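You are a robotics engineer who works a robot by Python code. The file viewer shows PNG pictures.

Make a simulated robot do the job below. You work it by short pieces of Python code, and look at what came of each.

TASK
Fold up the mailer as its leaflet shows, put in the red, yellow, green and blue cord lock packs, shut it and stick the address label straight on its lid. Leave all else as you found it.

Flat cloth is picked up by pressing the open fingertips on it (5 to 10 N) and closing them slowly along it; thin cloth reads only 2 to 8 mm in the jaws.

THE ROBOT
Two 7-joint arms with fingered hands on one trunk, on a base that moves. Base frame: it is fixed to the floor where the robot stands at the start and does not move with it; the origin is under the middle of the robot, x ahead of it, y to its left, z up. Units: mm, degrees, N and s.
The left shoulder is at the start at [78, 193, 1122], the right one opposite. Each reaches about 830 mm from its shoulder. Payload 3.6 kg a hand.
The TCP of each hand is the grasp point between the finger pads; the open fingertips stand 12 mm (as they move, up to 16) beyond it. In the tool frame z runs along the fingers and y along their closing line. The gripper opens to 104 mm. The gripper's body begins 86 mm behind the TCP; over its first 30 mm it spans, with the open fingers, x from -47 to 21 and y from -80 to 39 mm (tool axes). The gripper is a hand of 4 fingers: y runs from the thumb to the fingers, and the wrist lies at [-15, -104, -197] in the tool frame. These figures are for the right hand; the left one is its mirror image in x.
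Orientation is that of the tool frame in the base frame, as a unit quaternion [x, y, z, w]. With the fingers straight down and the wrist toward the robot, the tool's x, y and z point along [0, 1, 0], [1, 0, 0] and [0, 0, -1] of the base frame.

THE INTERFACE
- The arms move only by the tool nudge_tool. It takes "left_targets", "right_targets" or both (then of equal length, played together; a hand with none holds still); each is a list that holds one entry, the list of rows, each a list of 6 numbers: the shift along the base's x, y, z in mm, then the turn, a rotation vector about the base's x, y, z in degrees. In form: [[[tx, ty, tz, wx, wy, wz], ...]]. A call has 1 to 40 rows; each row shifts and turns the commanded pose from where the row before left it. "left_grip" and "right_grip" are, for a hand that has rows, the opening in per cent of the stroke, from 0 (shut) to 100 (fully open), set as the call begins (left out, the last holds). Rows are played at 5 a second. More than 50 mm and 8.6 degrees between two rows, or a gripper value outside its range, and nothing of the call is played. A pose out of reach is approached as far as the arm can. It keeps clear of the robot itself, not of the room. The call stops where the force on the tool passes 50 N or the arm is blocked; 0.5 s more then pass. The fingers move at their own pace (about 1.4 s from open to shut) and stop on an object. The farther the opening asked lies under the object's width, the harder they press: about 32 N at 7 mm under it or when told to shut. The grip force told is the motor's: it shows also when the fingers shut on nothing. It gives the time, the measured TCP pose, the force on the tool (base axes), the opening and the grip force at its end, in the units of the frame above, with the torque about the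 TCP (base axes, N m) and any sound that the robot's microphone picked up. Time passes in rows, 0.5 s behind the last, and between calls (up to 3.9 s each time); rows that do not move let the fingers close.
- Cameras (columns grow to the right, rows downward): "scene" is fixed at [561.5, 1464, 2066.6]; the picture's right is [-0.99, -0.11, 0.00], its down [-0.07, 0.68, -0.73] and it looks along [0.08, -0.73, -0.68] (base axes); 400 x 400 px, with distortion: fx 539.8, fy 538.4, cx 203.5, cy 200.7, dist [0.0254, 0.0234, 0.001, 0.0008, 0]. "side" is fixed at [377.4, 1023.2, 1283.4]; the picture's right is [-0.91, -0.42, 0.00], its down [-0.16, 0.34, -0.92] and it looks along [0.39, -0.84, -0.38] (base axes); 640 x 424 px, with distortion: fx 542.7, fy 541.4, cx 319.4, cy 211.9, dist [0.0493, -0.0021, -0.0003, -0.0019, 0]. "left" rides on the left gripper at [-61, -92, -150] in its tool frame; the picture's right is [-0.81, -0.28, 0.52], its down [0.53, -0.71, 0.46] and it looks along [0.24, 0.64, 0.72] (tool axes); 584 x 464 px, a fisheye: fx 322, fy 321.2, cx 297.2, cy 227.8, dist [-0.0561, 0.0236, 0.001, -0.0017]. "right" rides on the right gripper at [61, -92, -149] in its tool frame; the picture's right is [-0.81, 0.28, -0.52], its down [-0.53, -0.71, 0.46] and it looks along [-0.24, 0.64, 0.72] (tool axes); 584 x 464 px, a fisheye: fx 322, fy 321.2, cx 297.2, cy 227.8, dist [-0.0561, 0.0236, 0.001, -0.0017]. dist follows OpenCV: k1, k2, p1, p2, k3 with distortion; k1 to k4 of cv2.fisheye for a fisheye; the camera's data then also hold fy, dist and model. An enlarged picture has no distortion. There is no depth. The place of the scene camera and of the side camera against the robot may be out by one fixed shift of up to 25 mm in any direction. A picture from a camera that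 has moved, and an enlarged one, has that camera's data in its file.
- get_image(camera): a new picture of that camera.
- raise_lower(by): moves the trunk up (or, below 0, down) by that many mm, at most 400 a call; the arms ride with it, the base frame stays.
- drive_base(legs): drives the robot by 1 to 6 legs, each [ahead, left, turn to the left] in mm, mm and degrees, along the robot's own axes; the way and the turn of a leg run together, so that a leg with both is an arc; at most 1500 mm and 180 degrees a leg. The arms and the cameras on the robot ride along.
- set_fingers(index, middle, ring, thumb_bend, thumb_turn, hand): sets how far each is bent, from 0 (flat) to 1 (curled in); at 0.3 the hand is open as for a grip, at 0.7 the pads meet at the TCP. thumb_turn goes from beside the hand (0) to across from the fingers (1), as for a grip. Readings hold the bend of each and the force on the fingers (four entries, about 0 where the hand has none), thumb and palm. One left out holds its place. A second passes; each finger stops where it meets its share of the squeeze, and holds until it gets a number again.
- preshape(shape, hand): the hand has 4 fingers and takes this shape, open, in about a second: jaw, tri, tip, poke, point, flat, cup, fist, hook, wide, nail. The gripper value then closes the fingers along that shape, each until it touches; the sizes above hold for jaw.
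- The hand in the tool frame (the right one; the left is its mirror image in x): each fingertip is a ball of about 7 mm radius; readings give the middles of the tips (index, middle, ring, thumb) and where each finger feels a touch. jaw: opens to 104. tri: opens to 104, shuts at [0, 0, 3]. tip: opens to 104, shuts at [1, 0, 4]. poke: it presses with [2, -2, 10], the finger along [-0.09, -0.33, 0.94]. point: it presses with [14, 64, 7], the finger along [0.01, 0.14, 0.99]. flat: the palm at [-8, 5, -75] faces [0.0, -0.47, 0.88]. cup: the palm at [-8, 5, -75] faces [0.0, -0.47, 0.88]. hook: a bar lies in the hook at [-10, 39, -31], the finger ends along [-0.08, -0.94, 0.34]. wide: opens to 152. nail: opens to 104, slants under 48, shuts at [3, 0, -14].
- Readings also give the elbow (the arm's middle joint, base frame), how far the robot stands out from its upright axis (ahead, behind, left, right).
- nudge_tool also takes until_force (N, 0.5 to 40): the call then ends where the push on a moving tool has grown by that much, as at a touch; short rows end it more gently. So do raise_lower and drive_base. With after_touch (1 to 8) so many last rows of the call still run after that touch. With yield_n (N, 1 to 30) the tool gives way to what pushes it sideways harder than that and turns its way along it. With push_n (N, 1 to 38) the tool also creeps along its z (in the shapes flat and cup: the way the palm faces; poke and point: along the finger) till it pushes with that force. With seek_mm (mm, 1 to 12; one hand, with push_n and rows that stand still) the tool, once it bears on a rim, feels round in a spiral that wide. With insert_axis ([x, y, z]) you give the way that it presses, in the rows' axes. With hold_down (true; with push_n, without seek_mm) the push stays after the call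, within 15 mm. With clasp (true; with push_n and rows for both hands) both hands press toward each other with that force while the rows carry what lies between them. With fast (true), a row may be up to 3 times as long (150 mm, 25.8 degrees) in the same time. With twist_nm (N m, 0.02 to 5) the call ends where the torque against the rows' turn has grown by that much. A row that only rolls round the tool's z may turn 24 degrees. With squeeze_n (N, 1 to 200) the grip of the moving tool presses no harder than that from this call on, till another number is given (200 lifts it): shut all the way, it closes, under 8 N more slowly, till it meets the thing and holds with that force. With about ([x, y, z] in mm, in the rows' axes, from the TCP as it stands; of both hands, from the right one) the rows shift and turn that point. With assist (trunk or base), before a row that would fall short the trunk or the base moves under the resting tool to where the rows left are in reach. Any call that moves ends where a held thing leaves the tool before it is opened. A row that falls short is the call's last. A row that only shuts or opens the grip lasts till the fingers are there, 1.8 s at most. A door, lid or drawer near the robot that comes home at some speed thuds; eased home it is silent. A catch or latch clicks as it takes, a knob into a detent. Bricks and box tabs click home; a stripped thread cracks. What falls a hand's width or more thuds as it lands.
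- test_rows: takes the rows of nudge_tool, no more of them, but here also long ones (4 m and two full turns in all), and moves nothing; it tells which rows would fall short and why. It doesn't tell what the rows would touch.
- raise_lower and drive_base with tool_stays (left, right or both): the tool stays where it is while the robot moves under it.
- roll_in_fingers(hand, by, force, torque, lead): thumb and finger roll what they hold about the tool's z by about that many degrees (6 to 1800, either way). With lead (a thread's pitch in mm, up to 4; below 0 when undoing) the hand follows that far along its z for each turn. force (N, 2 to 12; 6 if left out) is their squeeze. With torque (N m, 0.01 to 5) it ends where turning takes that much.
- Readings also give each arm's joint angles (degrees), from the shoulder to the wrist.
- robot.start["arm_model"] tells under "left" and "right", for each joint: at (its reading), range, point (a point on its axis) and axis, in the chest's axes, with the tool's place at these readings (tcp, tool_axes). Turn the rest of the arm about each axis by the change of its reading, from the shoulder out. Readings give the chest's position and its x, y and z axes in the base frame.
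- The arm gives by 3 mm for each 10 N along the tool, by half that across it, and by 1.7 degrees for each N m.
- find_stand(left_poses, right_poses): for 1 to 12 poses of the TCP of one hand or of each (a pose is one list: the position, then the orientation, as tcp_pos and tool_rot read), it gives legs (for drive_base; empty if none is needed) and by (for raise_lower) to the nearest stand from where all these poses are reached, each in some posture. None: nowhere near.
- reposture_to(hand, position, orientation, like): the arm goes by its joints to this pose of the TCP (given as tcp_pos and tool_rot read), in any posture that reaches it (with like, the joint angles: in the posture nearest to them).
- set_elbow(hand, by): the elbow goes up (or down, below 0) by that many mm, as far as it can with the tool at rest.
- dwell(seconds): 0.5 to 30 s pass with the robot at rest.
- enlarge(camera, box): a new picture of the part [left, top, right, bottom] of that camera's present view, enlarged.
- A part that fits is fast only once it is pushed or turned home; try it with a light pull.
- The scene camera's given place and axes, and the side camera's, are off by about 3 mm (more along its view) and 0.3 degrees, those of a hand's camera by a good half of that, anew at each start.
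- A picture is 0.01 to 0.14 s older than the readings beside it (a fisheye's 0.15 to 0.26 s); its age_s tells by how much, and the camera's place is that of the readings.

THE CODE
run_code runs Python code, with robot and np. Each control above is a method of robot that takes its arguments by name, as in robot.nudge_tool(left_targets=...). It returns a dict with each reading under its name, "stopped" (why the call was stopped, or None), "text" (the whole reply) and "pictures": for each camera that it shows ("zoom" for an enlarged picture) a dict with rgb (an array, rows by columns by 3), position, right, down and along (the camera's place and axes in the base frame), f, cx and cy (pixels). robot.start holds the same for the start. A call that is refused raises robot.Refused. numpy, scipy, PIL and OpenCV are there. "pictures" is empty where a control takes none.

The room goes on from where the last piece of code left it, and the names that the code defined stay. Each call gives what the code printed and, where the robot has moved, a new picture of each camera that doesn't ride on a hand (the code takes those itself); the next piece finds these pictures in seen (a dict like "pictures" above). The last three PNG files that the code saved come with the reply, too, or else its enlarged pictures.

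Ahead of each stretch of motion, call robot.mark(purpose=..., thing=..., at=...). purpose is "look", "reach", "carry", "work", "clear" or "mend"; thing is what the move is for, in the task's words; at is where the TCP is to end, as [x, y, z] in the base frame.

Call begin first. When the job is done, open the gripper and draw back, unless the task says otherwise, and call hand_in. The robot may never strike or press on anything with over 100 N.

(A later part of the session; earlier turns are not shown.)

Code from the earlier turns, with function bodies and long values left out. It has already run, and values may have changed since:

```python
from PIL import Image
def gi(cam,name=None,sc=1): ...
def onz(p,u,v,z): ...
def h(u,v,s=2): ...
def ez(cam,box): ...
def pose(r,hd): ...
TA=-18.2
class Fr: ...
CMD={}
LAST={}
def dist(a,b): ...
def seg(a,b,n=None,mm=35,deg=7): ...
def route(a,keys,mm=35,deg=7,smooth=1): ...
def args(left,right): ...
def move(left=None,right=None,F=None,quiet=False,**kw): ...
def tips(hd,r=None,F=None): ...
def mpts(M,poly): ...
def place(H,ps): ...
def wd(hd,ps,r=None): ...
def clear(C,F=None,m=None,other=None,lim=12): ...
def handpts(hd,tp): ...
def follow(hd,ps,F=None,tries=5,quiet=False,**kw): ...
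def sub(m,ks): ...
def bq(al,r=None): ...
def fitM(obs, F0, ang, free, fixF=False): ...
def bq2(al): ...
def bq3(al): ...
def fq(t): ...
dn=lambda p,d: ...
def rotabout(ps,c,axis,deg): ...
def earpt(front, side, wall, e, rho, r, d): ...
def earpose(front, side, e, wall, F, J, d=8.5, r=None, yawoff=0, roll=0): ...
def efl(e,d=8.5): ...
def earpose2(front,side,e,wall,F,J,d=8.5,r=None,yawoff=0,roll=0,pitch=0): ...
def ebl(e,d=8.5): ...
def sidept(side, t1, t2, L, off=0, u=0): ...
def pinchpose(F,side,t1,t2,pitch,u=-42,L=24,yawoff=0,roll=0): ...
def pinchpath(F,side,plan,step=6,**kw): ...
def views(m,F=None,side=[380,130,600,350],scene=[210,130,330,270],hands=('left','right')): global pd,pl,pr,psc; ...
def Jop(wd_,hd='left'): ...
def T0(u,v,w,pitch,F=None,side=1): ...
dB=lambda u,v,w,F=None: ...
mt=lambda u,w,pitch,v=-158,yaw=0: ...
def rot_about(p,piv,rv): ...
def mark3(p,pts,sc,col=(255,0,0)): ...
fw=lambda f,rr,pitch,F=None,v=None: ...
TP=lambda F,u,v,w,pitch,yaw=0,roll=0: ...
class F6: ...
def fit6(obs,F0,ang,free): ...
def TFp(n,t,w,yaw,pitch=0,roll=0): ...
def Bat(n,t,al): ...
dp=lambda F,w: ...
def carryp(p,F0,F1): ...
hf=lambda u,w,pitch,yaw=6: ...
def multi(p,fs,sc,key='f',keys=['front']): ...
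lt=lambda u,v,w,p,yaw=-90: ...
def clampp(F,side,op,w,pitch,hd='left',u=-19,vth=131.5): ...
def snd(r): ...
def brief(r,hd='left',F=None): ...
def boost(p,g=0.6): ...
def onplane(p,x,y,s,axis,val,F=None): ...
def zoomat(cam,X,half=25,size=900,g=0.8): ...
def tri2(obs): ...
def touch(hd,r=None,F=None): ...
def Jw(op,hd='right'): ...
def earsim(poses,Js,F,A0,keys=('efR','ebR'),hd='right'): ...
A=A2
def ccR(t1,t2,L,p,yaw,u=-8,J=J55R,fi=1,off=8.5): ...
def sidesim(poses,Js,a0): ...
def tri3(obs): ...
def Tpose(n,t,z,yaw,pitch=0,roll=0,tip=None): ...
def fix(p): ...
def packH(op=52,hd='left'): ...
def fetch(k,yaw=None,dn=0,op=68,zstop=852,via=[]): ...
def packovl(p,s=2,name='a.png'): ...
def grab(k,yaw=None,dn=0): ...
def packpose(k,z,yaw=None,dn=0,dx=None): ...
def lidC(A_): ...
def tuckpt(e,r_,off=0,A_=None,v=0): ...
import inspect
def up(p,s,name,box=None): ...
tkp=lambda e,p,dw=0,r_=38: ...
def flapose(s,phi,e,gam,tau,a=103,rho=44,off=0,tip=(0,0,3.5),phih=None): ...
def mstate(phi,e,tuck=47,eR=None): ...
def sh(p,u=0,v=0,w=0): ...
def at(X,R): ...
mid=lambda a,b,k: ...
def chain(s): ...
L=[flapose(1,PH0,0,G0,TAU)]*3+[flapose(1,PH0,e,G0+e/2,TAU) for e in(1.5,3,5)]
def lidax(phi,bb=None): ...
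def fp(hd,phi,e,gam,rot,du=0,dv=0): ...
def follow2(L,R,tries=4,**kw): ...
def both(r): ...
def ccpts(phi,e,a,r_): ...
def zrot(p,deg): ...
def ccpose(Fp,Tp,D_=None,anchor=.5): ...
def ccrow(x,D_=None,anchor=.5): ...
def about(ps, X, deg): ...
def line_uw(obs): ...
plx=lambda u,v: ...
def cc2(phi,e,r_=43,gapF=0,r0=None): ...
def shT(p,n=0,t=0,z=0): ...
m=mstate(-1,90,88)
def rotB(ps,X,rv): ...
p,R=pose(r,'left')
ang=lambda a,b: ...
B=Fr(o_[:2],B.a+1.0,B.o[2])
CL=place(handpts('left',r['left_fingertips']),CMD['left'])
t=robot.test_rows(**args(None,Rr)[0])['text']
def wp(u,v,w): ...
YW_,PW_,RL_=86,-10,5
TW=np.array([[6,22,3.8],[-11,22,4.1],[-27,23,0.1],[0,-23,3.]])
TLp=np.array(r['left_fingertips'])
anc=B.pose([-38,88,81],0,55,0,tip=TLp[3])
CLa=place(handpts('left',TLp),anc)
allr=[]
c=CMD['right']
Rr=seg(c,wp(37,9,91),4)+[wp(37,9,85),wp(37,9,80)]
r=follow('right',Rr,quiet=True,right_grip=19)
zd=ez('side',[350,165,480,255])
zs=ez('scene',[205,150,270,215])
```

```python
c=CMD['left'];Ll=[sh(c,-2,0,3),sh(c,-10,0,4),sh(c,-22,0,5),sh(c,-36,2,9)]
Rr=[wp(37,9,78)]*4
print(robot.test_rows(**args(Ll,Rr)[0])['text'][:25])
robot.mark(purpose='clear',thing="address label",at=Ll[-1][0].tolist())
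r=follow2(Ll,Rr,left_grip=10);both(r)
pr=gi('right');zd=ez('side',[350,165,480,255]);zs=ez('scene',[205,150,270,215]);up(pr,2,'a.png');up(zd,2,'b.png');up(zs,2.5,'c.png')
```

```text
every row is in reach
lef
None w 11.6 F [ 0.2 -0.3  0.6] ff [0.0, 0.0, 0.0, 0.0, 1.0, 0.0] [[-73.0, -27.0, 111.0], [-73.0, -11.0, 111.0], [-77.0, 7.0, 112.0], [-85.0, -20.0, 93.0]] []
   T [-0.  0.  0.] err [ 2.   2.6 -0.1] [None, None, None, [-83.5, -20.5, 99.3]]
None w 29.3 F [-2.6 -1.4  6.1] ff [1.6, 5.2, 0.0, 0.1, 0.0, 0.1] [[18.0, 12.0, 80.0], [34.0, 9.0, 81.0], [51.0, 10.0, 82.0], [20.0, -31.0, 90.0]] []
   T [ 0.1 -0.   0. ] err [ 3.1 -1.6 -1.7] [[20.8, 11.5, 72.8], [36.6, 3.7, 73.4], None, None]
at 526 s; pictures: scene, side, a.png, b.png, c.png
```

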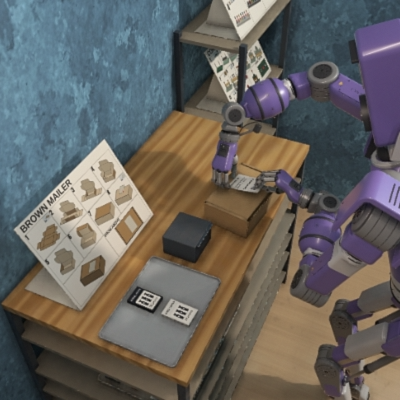

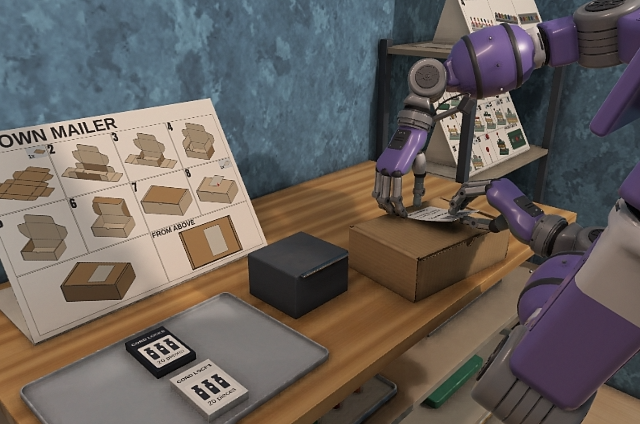

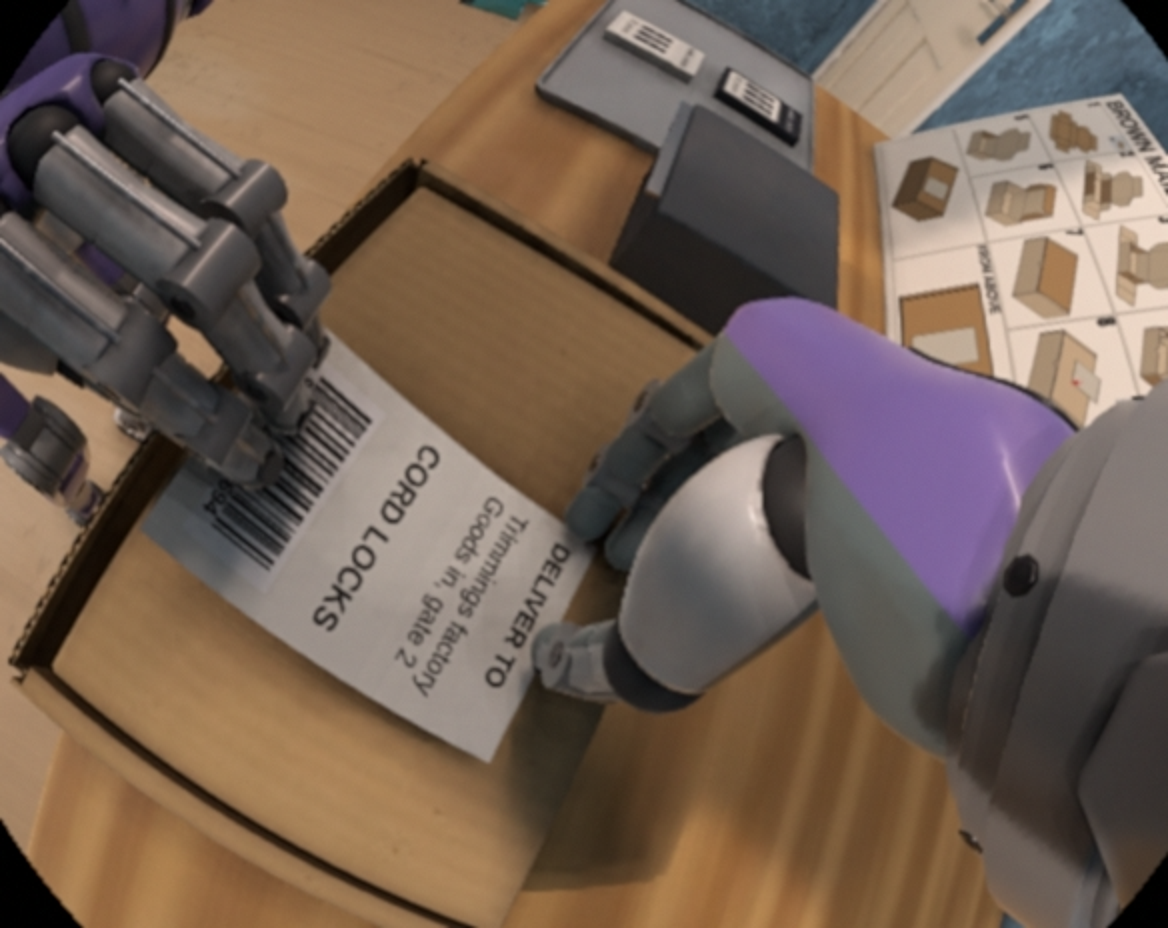

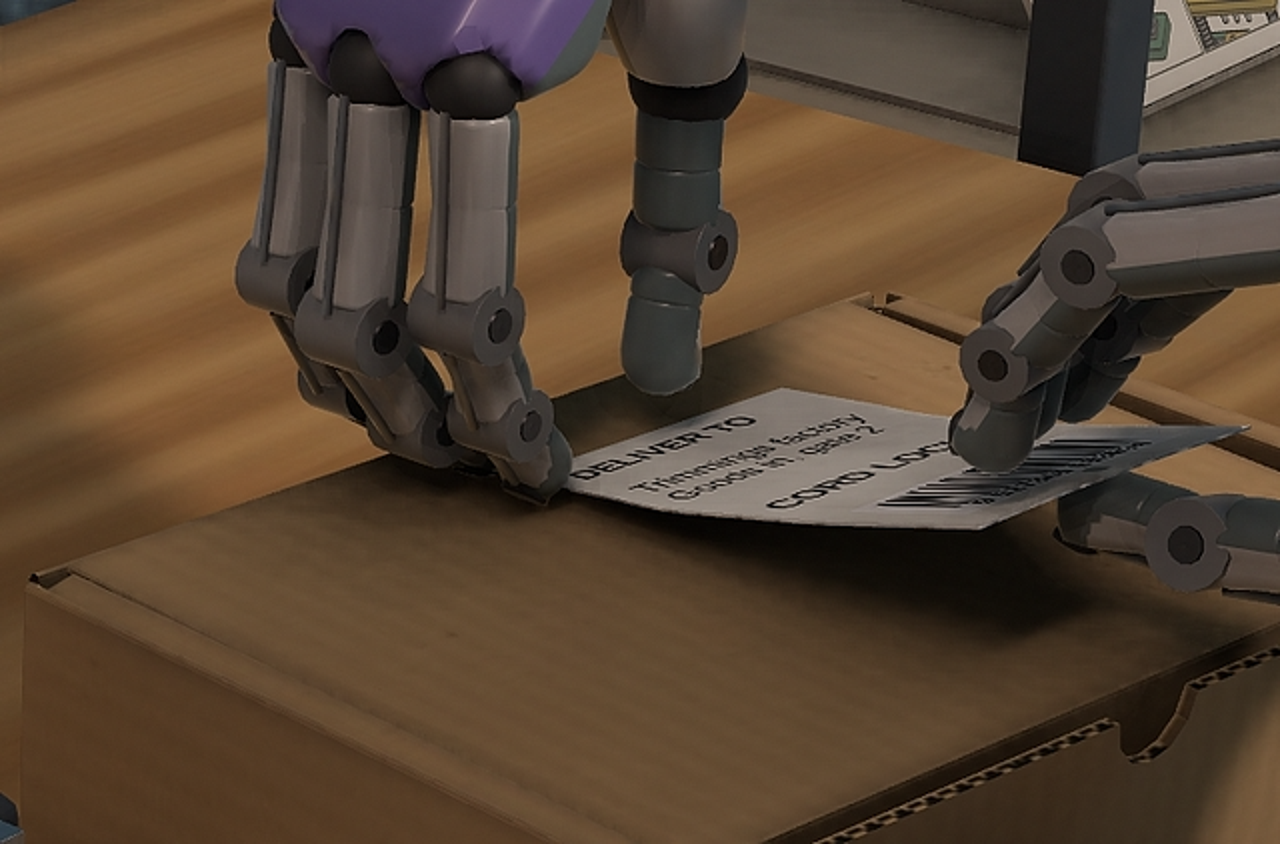

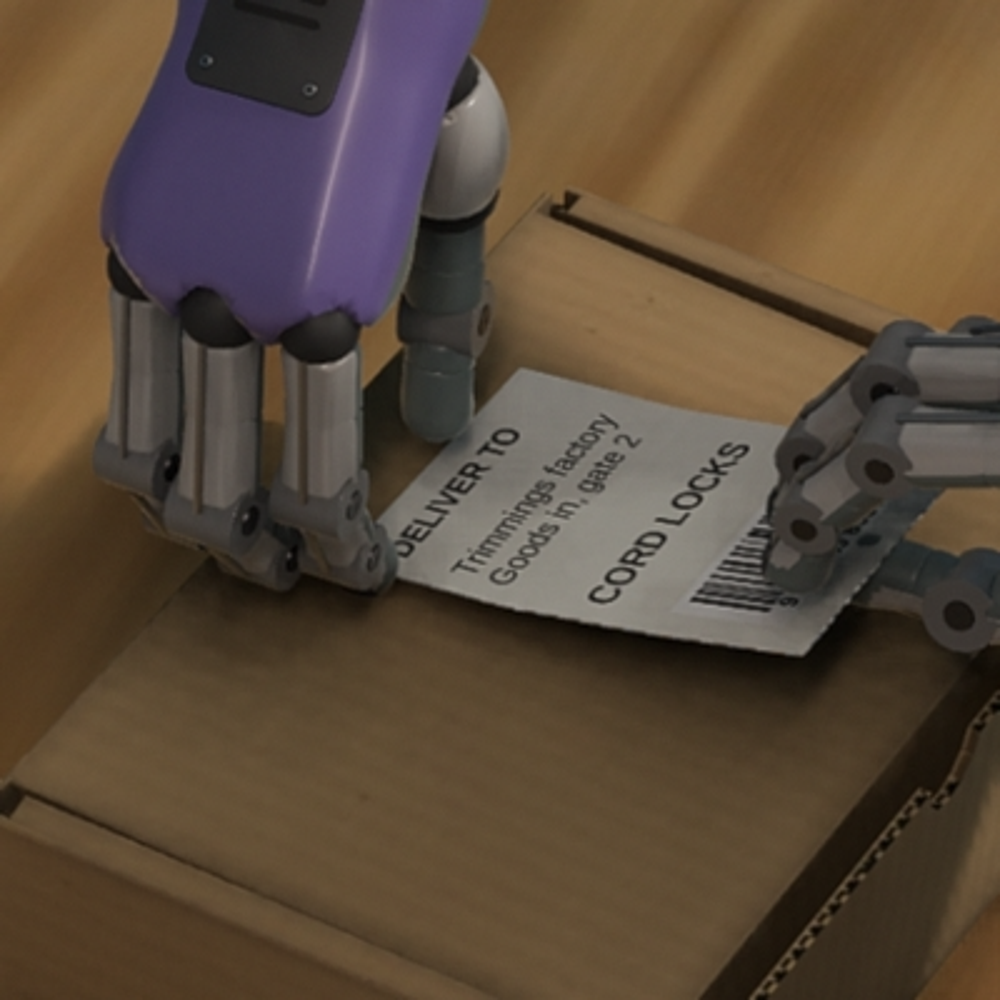

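```python
pl=gi('left');pr=gi('right');zd=ez('side',[350,165,480,255]);zs=ez('scene',[205,150,270,215])
im=Image.new('RGB',(1752,696));im.paste(Image.fromarray(pl['rgb']).resize((876,696),Image.BICUBIC),(0,0));im.paste(Image.fromarray(pr['rgb']).resize((876,696),Image.BICUBIC),(876,0));im.save('a.png')
up(zd,2,'b.png');up(zs,2.5,'c.png')
print(zd['rgb'].shape,zs['rgb'].shape)
r=LAST['r'];both(r);print(tips('left',F=B).round(1),tips('right',F=B).round(1))
print(r['text'])
```

```text
(422, 640, 3) (400, 400, 3)
None w 11.6 F [ 0.2 -0.3  0.6] ff [0.0, 0.0, 0.0, 0.0, 1.0, 0.0] [[-73.0, -27.0, 111.0], [-73.0, -11.0, 111.0], [-77.0, 7.0, 112.0], [-85.0, -20.0, 93.0]] []
   T [-0.  0.  0.] err [ 2.   2.6 -0.1] [None, None, None, [-83.5, -20.5, 99.3]]
None w 29.3 F [-2.6 -1.4  6.1] ff [1.6, 5.2, 0.0, 0.1, 0.0, 0.1] [[18.0, 12.0, 80.0], [34.0, 9.0, 81.0], [51.0, 10.0, 82.0], [20.0, -31.0, 90.0]] []
   T [ 0.1 -0.   0. ] err [ 3.1 -1.6 -1.7] [[20.8, 11.5, 72.8], [36.6, 3.7, 73.4], None, None]
[[-72.9 -27.3 110.7]
 [-72.7 -10.5 111.1]
 [-77.4   6.6 112. ]
 [-85.2 -20.3  93. ]] [[ 17.9  12.   80.3]
 [ 34.2   9.5  81.4]
 [ 50.7   9.5  81.9]
 [ 20.1 -31.4  89.9]]
time_s: 525.6
left_tcp_pos: [509.2, 145.7, 928.0]
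left_tool_rot: [0.716, 0.473, 0.306, 0.412]
left_contact_force: [0.1, -0.4, 0.6]
left_ft_torque: [-0.01, 0.02, 0.0]
left_gripper_width: 11.6
left_finger_force: 0.0
left_shape: jaw
left_bend: [0.68, 0.67, 0.7, 0.64, 1.0]
left_finger forces: [0.0, 0.0, 0.0, 0.0, 1.0, 0.0]
left_fingertips: [[-6.1, 9.9, 4.0], [10.7, 9.4, 4.0], [27.7, 7.0, -0.7], [-0.3, -11.9, 1.6]]
left_touch: [-, -, -, [-0.2, -5.5, 0.1]]
left_joint angles: [46.9, 3.8, -81.3, 101.3, -75.4, -79.9, 78.4]
left_elbow: [361.8, 524.7, 904.6]
right_tcp_pos: [609.8, 121.6, 912.3]
right_tool_rot: [0.206, 0.973, -0.082, -0.06]
right_contact_force: [-2.9, -0.5, 6.1]
right_ft_torque: [0.05, -0.06, 0.03]
right_gripper_width: 29.3
right_finger_force: 0.1
right_shape: wide
right_bend: [0.59, 0.61, 0.59, 0.58, 1.0]
right_finger forces: [1.6, 5.2, 0.0, 0.1, 0.0, 0.1]
right_fingertips: [[5.0, 22.2, 4.6], [-11.3, 20.6, 2.4], [-27.6, 21.6, 0.3], [0.1, -22.0, 2.7]]
right_touch: [[1.5, 23.3, 11.8], [-14.8, 16.6, 11.0], -, -]
right_joint angles: [-59.6, 146.4, 67.7, 75.5, -55.6, 58.2, 126.1]
right_elbow: [344.1, -26.6, 1206.5]
left joints allow a turn about the tool's z of: [210.0, -60.0]
right joints allow a turn about the tool's z of: [30.0, 0.0]
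trunk travel left (down, up): [-427.0, 110.0]
robot x, y, heading: [131.6, 403.4, -18.3]
stands out: [621.0, 260.0, 260.0, 419.0]
chest position: [176.5, 391.1, 1204.4]
chest axes: [[0.8551, -0.2847, -0.4334], [0.3159, 0.9488, 0.0], [0.4112, -0.1369, 0.9012]]
at 526 s; pictures: a.png, b.png, c.png
```

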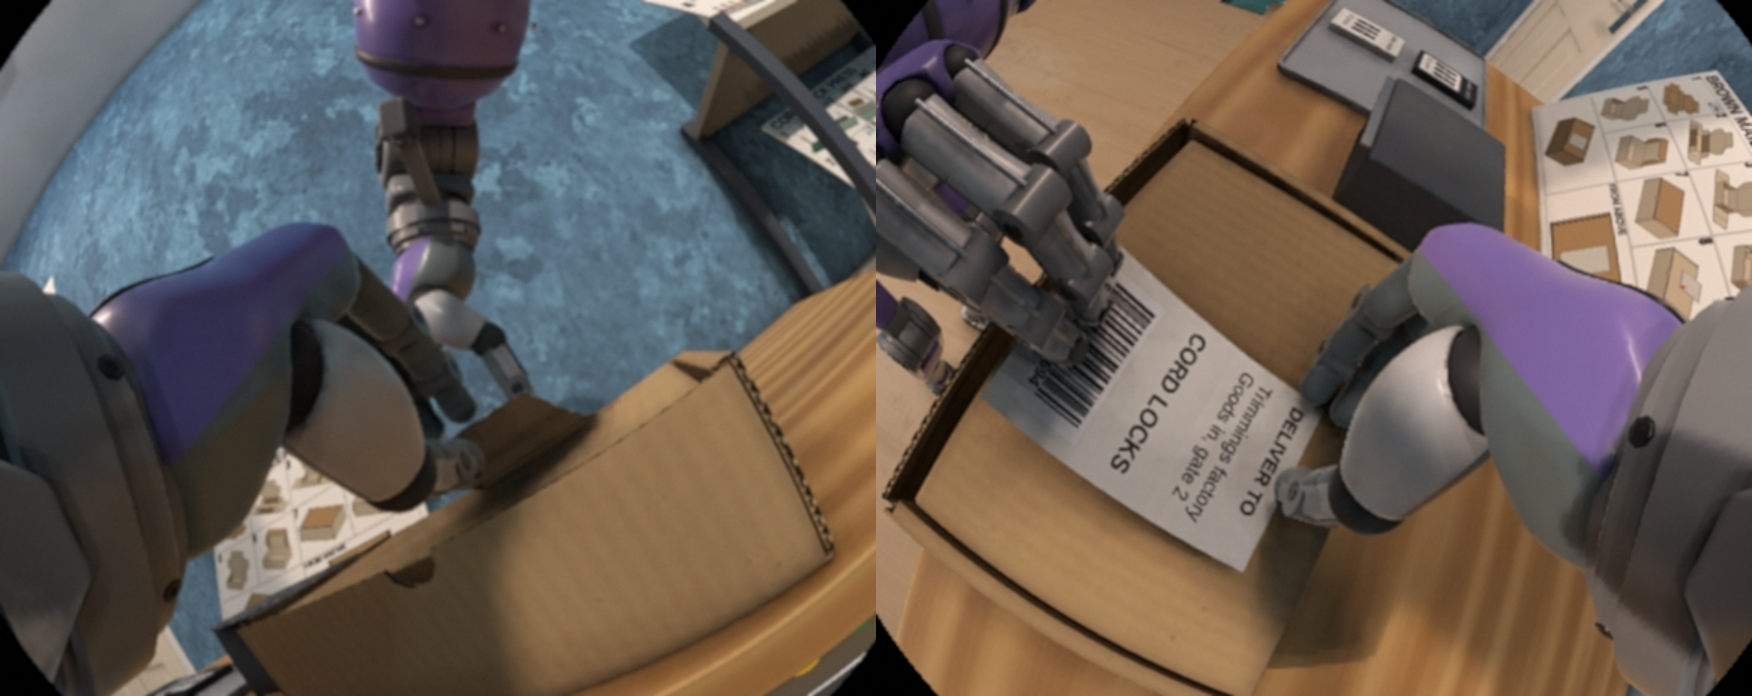

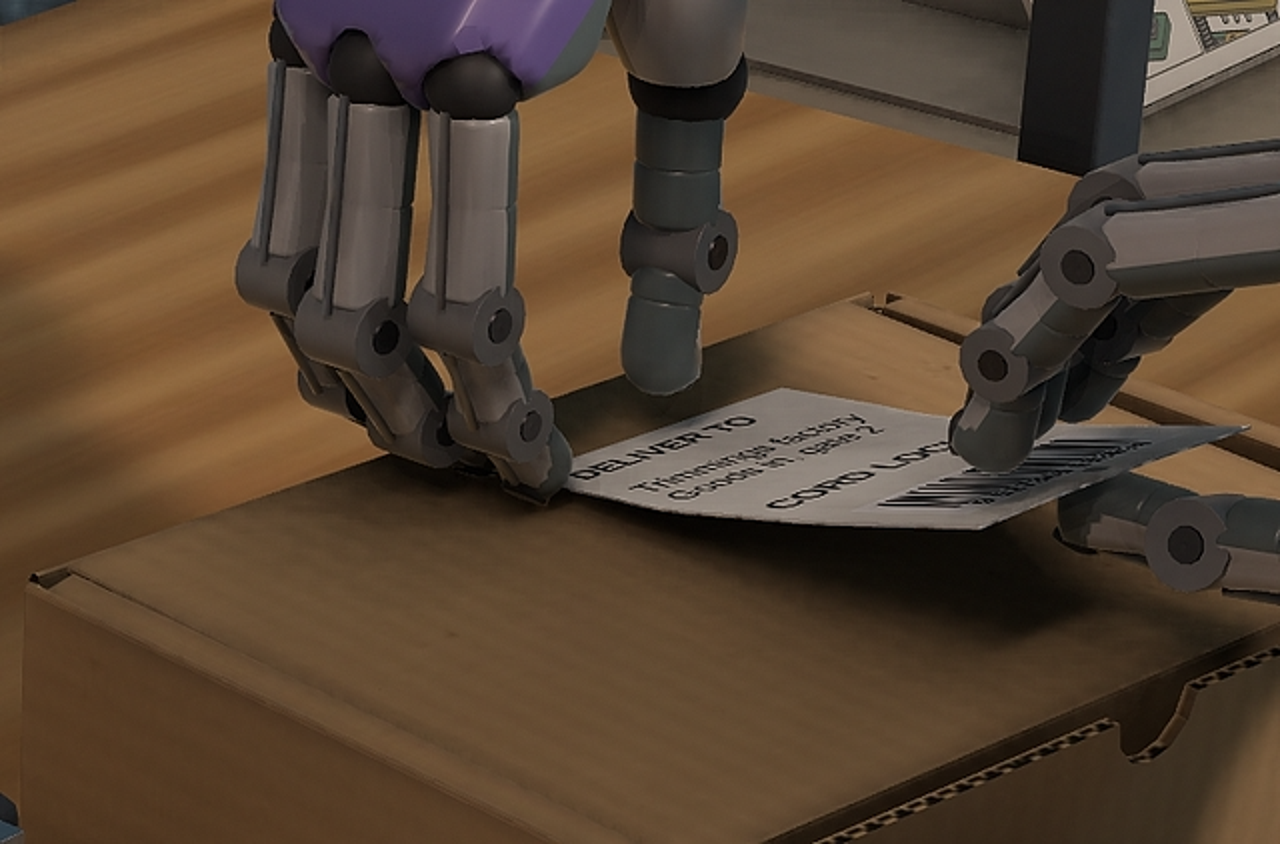

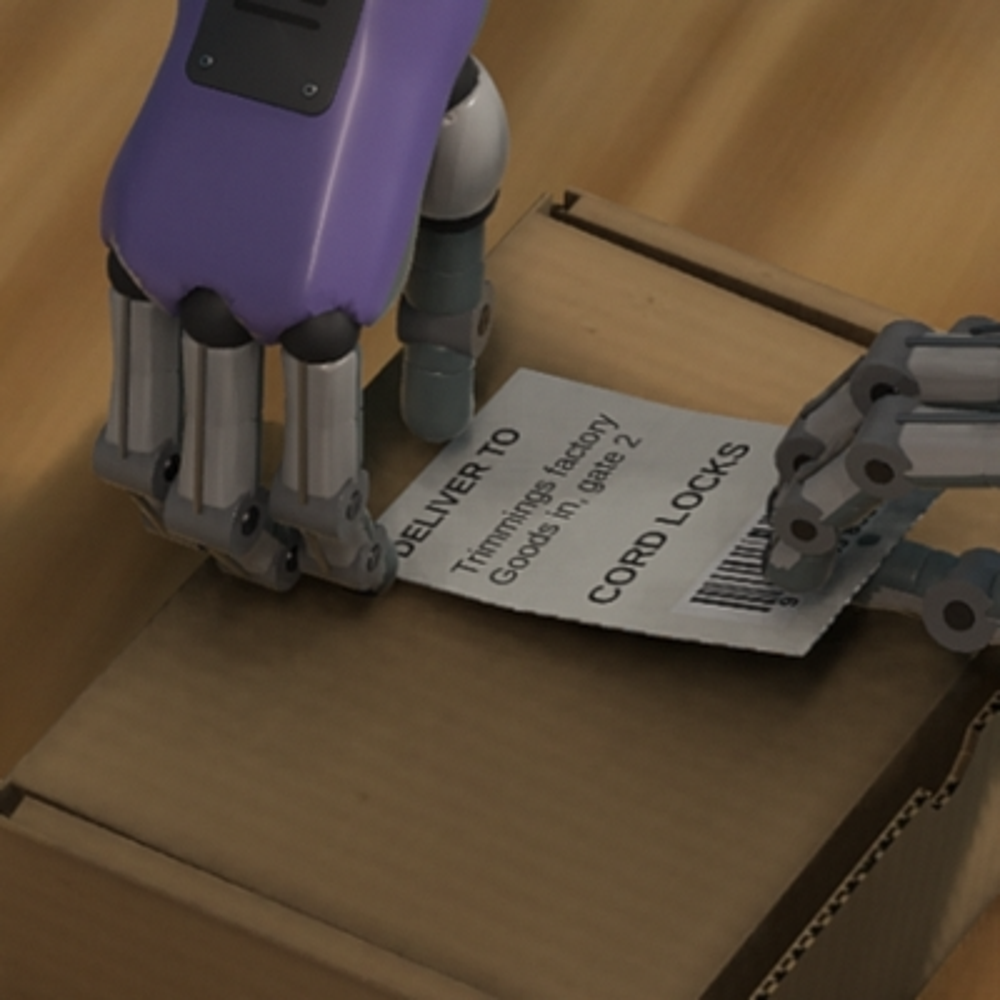

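```python
print(A)
Bold=B
obs=[(pr,1192-876,141,1.5,'lid',(302.5,111)),(pr,917-876,497,1.5,'lid',(302.5,-111)),
     (zd,68,567,2,'lid',(151,111)),(zd,868,293,2,'lid',(151,-111)),(zs,12,780,2.5,'lid',(151,111)),(zs,550,195,2.5,'lid',(151,-111))]
import inspect;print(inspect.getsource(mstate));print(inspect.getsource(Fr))
m=mstate(-1,90,88)
for k in('lid','front'):print(k,mpts(m[k][0],m[k][1]).round(1))
for nm,o in dict(LB=((zd,68,567,2),(zs,12,780,2.5)),RB=((zd,868,293,2),(zs,550,195,2.5)),
   lab_farR=((zd,781,388,2),(zs,521,367,2.5),(pr,1245-876,571,1.5)),lab_nearL=((zd,981,529,2),(zs,806,655,2.5),(pr,1120-876,248,1.5)),lab_nearR=((zd,1252,426,2),(pr,982-876,395,1.5))).items():
    print(nm,tri2(o).round(1))
for nm,(u,v) in dict(LF=(1192-876,141),RF=(917-876,497),wLF=(1188-876,120),wRF=(885-876,500)).items():
    print(nm,B.inv(onz(pr,*h(u,v,1.5),B.o[2]+75)).round(1))
```

```text
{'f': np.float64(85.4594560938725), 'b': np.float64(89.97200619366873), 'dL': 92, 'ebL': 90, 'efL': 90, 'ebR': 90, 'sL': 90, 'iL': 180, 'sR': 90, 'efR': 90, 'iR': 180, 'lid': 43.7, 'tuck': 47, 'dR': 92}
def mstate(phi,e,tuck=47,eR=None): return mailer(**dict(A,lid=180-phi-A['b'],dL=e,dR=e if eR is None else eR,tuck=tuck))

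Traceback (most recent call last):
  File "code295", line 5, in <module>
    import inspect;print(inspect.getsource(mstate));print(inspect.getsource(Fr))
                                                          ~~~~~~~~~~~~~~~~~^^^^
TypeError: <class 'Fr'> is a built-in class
at 526 s; pictures: none, as the robot has not moved
```

```python
m=mstate(-1,90,88)
for k in('lid','front'):print(k,mpts(m[k][0],m[k][1]).round(1))
for nm,o in dict(LB=((zd,68,567,2),(zs,12,780,2.5)),RB=((zd,868,293,2),(zs,550,195,2.5)),
   lab_farR=((zd,781,388,2),(zs,521,367,2.5),(pr,1245-876,571,1.5)),lab_nearL=((zd,981,529,2),(zs,806,655,2.5),(pr,1120-876,248,1.5)),lab_nearR=((zd,1252,426,2),(pr,982-876,395,1.5))).items():
    print(nm,tri2(o).round(1))
for nm,(u,v) in dict(LF=(1192-876,141),RF=(917-876,497),wLF=(1188-876,120),wRF=(885-876,500)).items():
    print(nm,B.inv(onz(pr,*h(u,v,1.5),B.o[2]+75)).round(1))
B2,A2=fitM(obs,B,dict(A,lid=180+1-A['b'],dL=90,dR=90,tuck=88),['lid'])
```

```text
lid [[  77.  -111.    73.5]
 [ -71.9 -111.    70.9]
 [ -71.9  111.    70.9]
 [  77.   111.    73.5]]
front [[ -77.  -119.    -1.5]
 [ -77.   119.    -1.5]
 [ -82.9  119.    73.3]
 [ -82.9 -119.    73.3]]
LB [ 59.1 100.3  76.4]
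RB [  33.9 -126.7   76.3]
lab_farR [ 16.5 -68.9  76. ]
lab_nearL [-80.1  17.4 100. ]
lab_nearR [-92.8 -54.8 102.9]
LF [-87.5 108.6  75. ]
RF [-111.3 -101.7   75. ]
wLF [-97.6 122.2  75. ]
wRF [-124.5 -111.1   75. ]
frame n,t [489.9 312.2] ang -8.8 {'f': 85.5, 'b': 90.0, 'dL': 90.0, 'ebL': 90.0, 'efL': 90.0, 'ebR': 90.0, 'sL': 90.0, 'iL': 180.0, 'sR': 90.0, 'efR': 90.0, 'iR': 180.0, 'lid': 92.5, 'tuck': 88.0, 'dR': 90.0} res [1.7 2.5 1.4 3.3 1.5 3.6]
at 526 s; pictures: none, as the robot has not moved
```

```python
B=Fr(B2.o[:2],TA-8.3,B.o[2])
z1=ez('side',[440,195,490,235]);z2=ez('scene',[245,170,275,200]);z3=robot.enlarge(camera='right',box=[60,160,190,290])['pictures']['zoom'];z4=robot.enlarge(camera='left',box=[260,230,400,350])['pictures']['zoom']
up(z1,1.6,'a.png');up(z2,2.2,'b.png')
im=Image.new('RGB',(1700,750));im.paste(Image.fromarray(z3['rgb']).resize((int(z3['rgb'].shape[1]*1.5),int(z3['rgb'].shape[0]*1.5))),(0,0));im.paste(Image.fromarray(z4['rgb']).resize((int(z4['rgb'].shape[1]*1.5),int(z4['rgb'].shape[0]*1.5))),(850,0));im.save('c.png')
print(tips('left',F=B).round(1),tips('right',F=B).round(1),touch('left'),touch('right'))
for nm,o in dict(lab_farR=((zd,781,388,2),(zs,521,367,2.5),(pr,1245-876,571,1.5)),lab_nearL=((zd,981,529,2),(zs,806,655,2.5),(pr,1120-876,248,1.5)),lab_nearR=((zd,1252,426,2),(pr,982-876,395,1.5))).items():
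    print(nm,tri2(o).round(1))
```

```text
[[-40.2 -27.8 110.7]
 [-42.  -11.  111.1]
 [-48.7   5.4 112. ]
 [-53.2 -22.2  93. ]] [[ 45.3  22.   80.3]
 [ 61.8  21.4  81.4]
 [ 78.1  23.4  81.9]
 [ 52.6 -20.9  89.9]] [None, None, None, [-51.5, -22.3, 99.3]] [[48.2, 21.8, 72.8], [64.8, 16.0, 73.4], None, None]
lab_farR [ 53.5 -58.4  76. ]
lab_nearL [-52.7  15.8 100. ]
lab_nearR [-56.7 -57.4 102.9]
at 526 s; pictures: a.png, b.png, c.png
```

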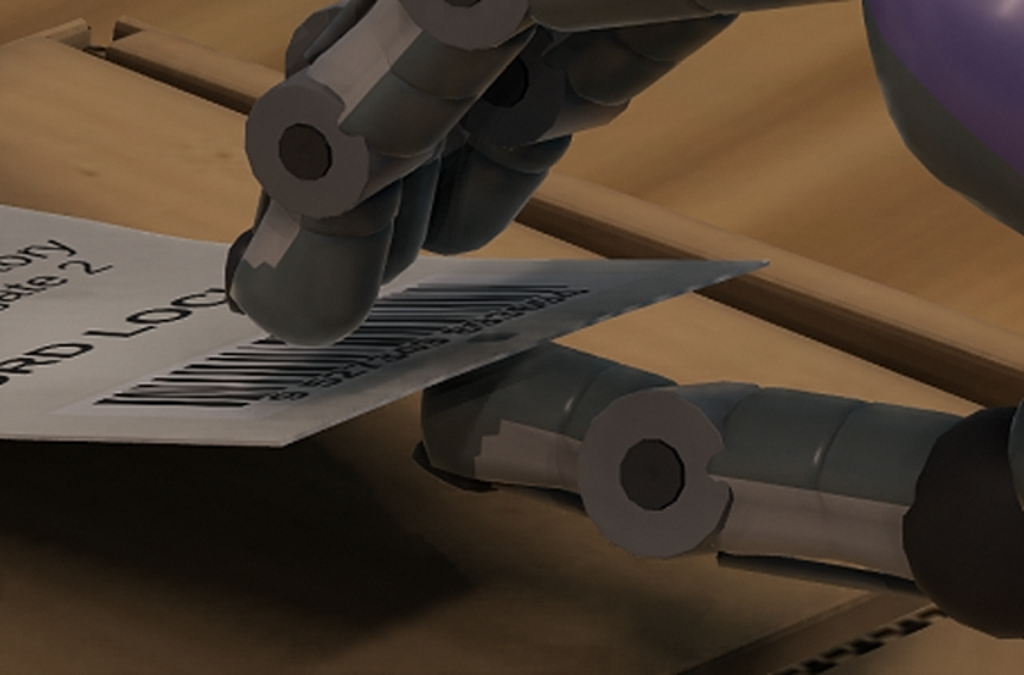

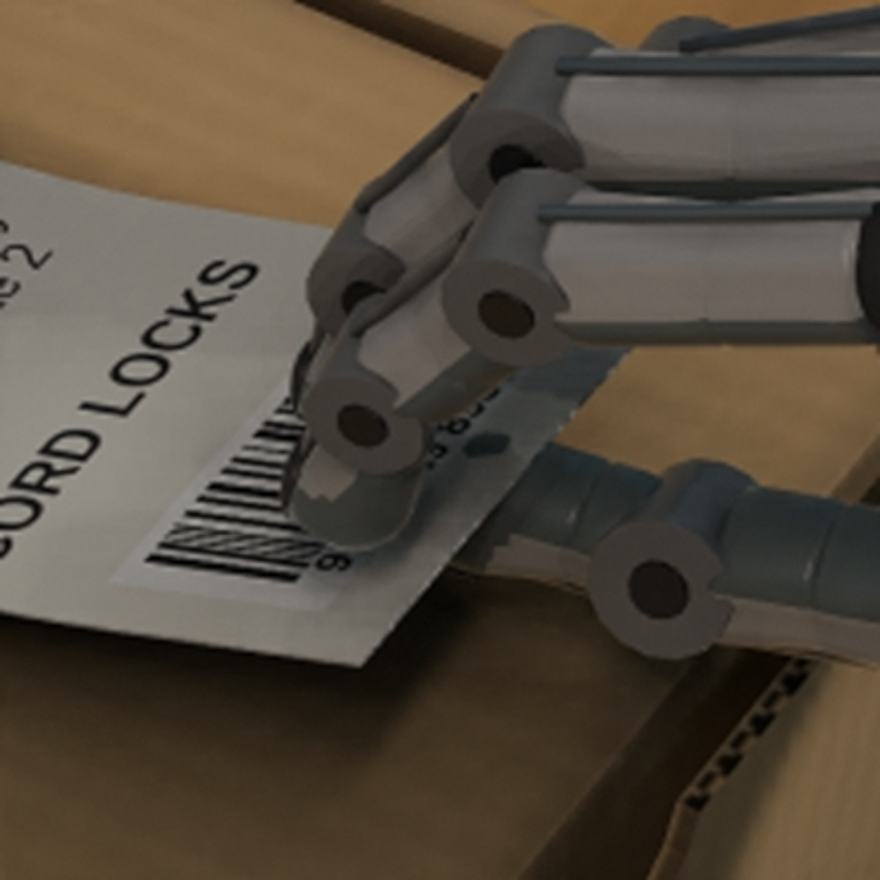

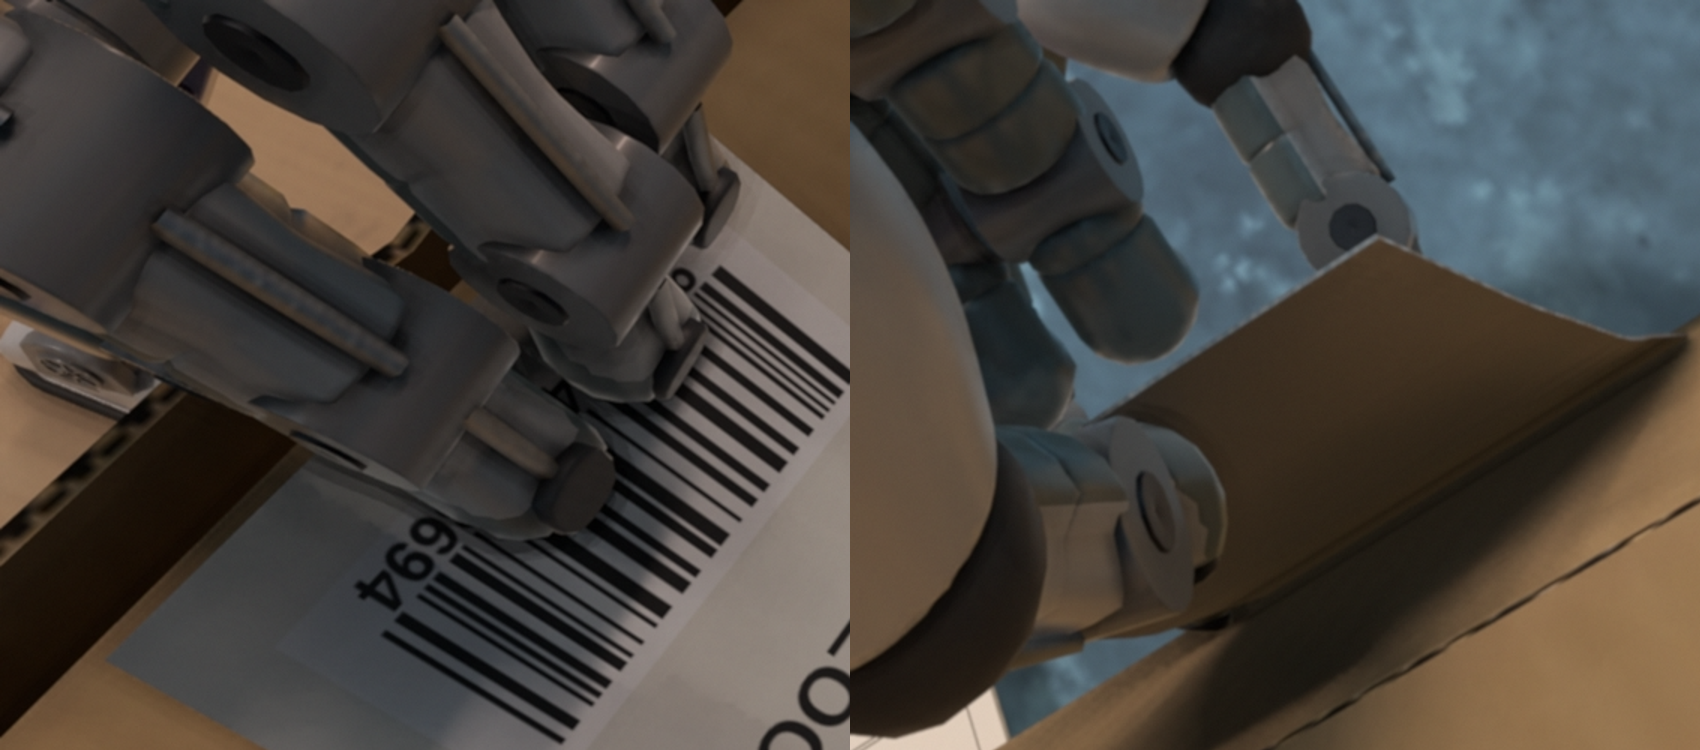

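```python
r=LAST['r']
TL=np.array(r['left_fingertips']);TR=np.array(r['right_fingertips']);print(TW,YW_,PW_,RL_)
HL=handpts('left',TL);HR=handpts('right',TR)
cL=CMD['left'];aL=pose(r,'left');print('cmd-act',(B.inv(cL[0])-B.inv(aL[0])).round(1),dist(cL,aL))
print('left axes in B',(B.R.inv()*aL[1]).as_matrix().T.round(2))
Rp=wp(37,-20,76)
Xc=np.array([-51.5,-22.3,99.3])
for th in(20,30,40,50):
    p=sh(rotB(cL,Xc,[0,th,0]),-3,0,-8)
    pa=sh(rotB(aL,Xc,[0,th,0]),-3,0,-8)
    print(th,B.inv(pa[0]+pa[1].apply(TL)).round(1).tolist(),'wd',round(wd('left',p)) if True else 0,clear(place(HL,pa),B,m,other=place(HR,Rp)))
L=seg(cL,sh(rotB(cL,Xc,[0,45,0]),-3,0,-8),12)
print(robot.test_rows(**args(L,None)[0])['text'])
R=route(CMD['right'],[sh(CMD['right'],0,0,11),wp(37,-20,90),wp(37,-20,76)],mm=12)
print(robot.test_rows(**args(None,R)[0])['text'])
print(B.inv(Rp[0]+Rp[1].apply(TR)).round(1))
```

```text
[[  6.   22.    3.8]
 [-11.   22.    4.1]
 [-27.   23.    0.1]
 [  0.  -23.    3. ]] 86 -10 5
cmd-act [ 1.7  2.8 -0.1] (np.float64(3.268251506219717), np.float64(0.5798863169917629))
left axes in B [[-0.1  1.   0.1]
 [ 0.5 -0.   0.9]
 [ 0.9  0.1 -0.5]]
Traceback (most recent call last):
  File "code298", line 11, in <module>
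    print(th,B.inv(pa[0]+pa[1].apply(TL)).round(1).tolist(),'wd',round(wd('left',p)) if True else 0,clear(place(HL,pa),B,m,other=place(HR,Rp)))
                                                                       ~~^^^^^^^^^^
  File "code16", line 4, in wd
    sh=cp+cR@np.array([20,192.6*s,0]);return [round(float(np.linalg.norm(p+R.apply([15*s,-104,-197])-sh))) for p,R in ps]
                                                                                                               ^^^
ValueError: too many values to unpack (expected 2)
at 526 s; pictures: none, as the robot has not moved
```

```python
for th in(20,30,40,50):
    p=sh(rotB(cL,Xc,[0,th,0]),-3,0,-8)
    pa=sh(rotB(aL,Xc,[0,th,0]),-3,0,-8)
    print(th,B.inv(pa[0]+pa[1].apply(TL)).round(1).tolist(),'wd',wd('left',[p]),clear(place(HL,pa),B,m,other=place(HR,Rp)))
L=seg(cL,sh(rotB(cL,Xc,[0,45,0]),-3,0,-8),12)
print(robot.test_rows(**args(L,None)[0])['text'])
R=route(CMD['right'],[sh(CMD['right'],0,0,11),wp(37,-20,90),wp(37,-20,76)],mm=12)
print(robot.test_rows(**args(None,R)[0])['text'])
print(B.inv(Rp[0]+Rp[1].apply(TR)).round(1), B.inv(CMD['right'][0]+CMD['right'][1].apply(TR)).round(1))
```

```text
20 [[-40.0, -27.8, 98.2], [-41.5, -11.0, 99.1], [-47.5, 5.4, 102.3], [-58.3, -22.2, 85.9]] wd [392] ['lid:thumbD 5', 'tuck:thumbD 11']
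30 [[-39.0, -27.8, 95.6], [-40.3, -11.0, 96.7], [-45.7, 5.4, 100.9], [-59.2, -22.2, 86.7]] wd [385] ['lid:thumbD 6', 'tuck:thumbD 11']
40 [[-38.5, -27.8, 92.8], [-39.6, -11.0, 94.2], [-44.2, 5.4, 99.3], [-59.9, -22.2, 87.6]] wd [387] ['lid:thumbD 7', 'tuck:thumbD 11', 'OTHER:middleM 36']
50 [[-38.5, -27.8, 90.0], [-39.3, -11.0, 91.6], [-43.0, 5.4, 97.3], [-60.5, -22.2, 88.5]] wd [398] ['lid:thumbD 8', 'tuck:thumbD 12', 'OTHER:middleP 28']
every row is in reach
left fingertips at the last pose, as now bent (base frame): [[516.0, 137.0, 914.0], [523.0, 153.0, 916.0], [525.0, 169.0, 921.0], [499.0, 152.0, 910.0]]
every row is in reach
right fingertips at the last pose, as now bent (base frame): [[570.0, 120.0, 899.0], [584.0, 109.0, 899.0], [599.0, 103.0, 900.0], [554.0, 79.0, 908.0]]
[[ 21.1 -18.5  76.8]
 [ 37.4 -21.1  77.9]
 [ 53.8 -21.2  78.4]
 [ 23.1 -62.1  86. ]] [[ 48.7  20.9  78.8]
 [ 65.1  20.2  79.9]
 [ 81.5  22.1  80.4]
 [ 55.8 -22.1  88. ]]
at 526 s; pictures: scene, side
```

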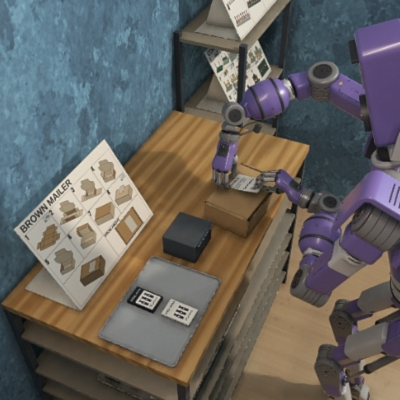

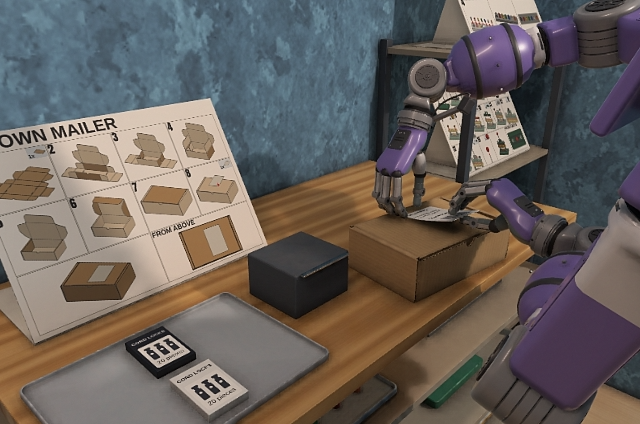

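```python
Rp=wp(38,-21,76)
robot.mark(purpose='mend',thing='address label',at=Rp[0].round().tolist())
R=route(CMD['right'],[sh(CMD['right'],0,0,12),wp(38,-21,91)],mm=11)+[wp(38,-21,w) for w in(87,83,80,77.5,75.5,75.5,75.5)]
r=move(right=R,quiet=True);print(r['stopped']);both(r)
pr=gi('right');zd=ez('side',[350,165,480,255]);up(pr,2,'a.png');up(zd,2,'b.png')
```

```text
None
None w 9.3 F [ 1.1 -0.1 -0.7] ff [0.0, 0.0, 0.0, 0.0, 0.6, 0.1] [[-40.0, -27.0, 111.0], [-42.0, -11.0, 111.0], [-49.0, 6.0, 112.0], [-52.0, -22.0, 94.0]] []
   T [0. 0. 0.] err [1.7 2.4 0.1] [None, None, None, [-48.4, -21.5, 99.5]]
None w 28.4 F [-2.3  1.3 11.7] ff [3.6, 7.6, 0.0, 0.1, 0.0, 0.0] [[18.0, -18.0, 81.0], [35.0, -19.0, 81.0], [52.0, -18.0, 82.0], [21.0, -59.0, 89.0]] []
   T [ 0.2 -0.1  0.1] err [ 2.8 -4.3 -3.7] [[22.0, -17.2, 72.5], [38.2, -23.2, 72.7], None, None]
at 529 s; pictures: scene, side, a.png, b.png
```

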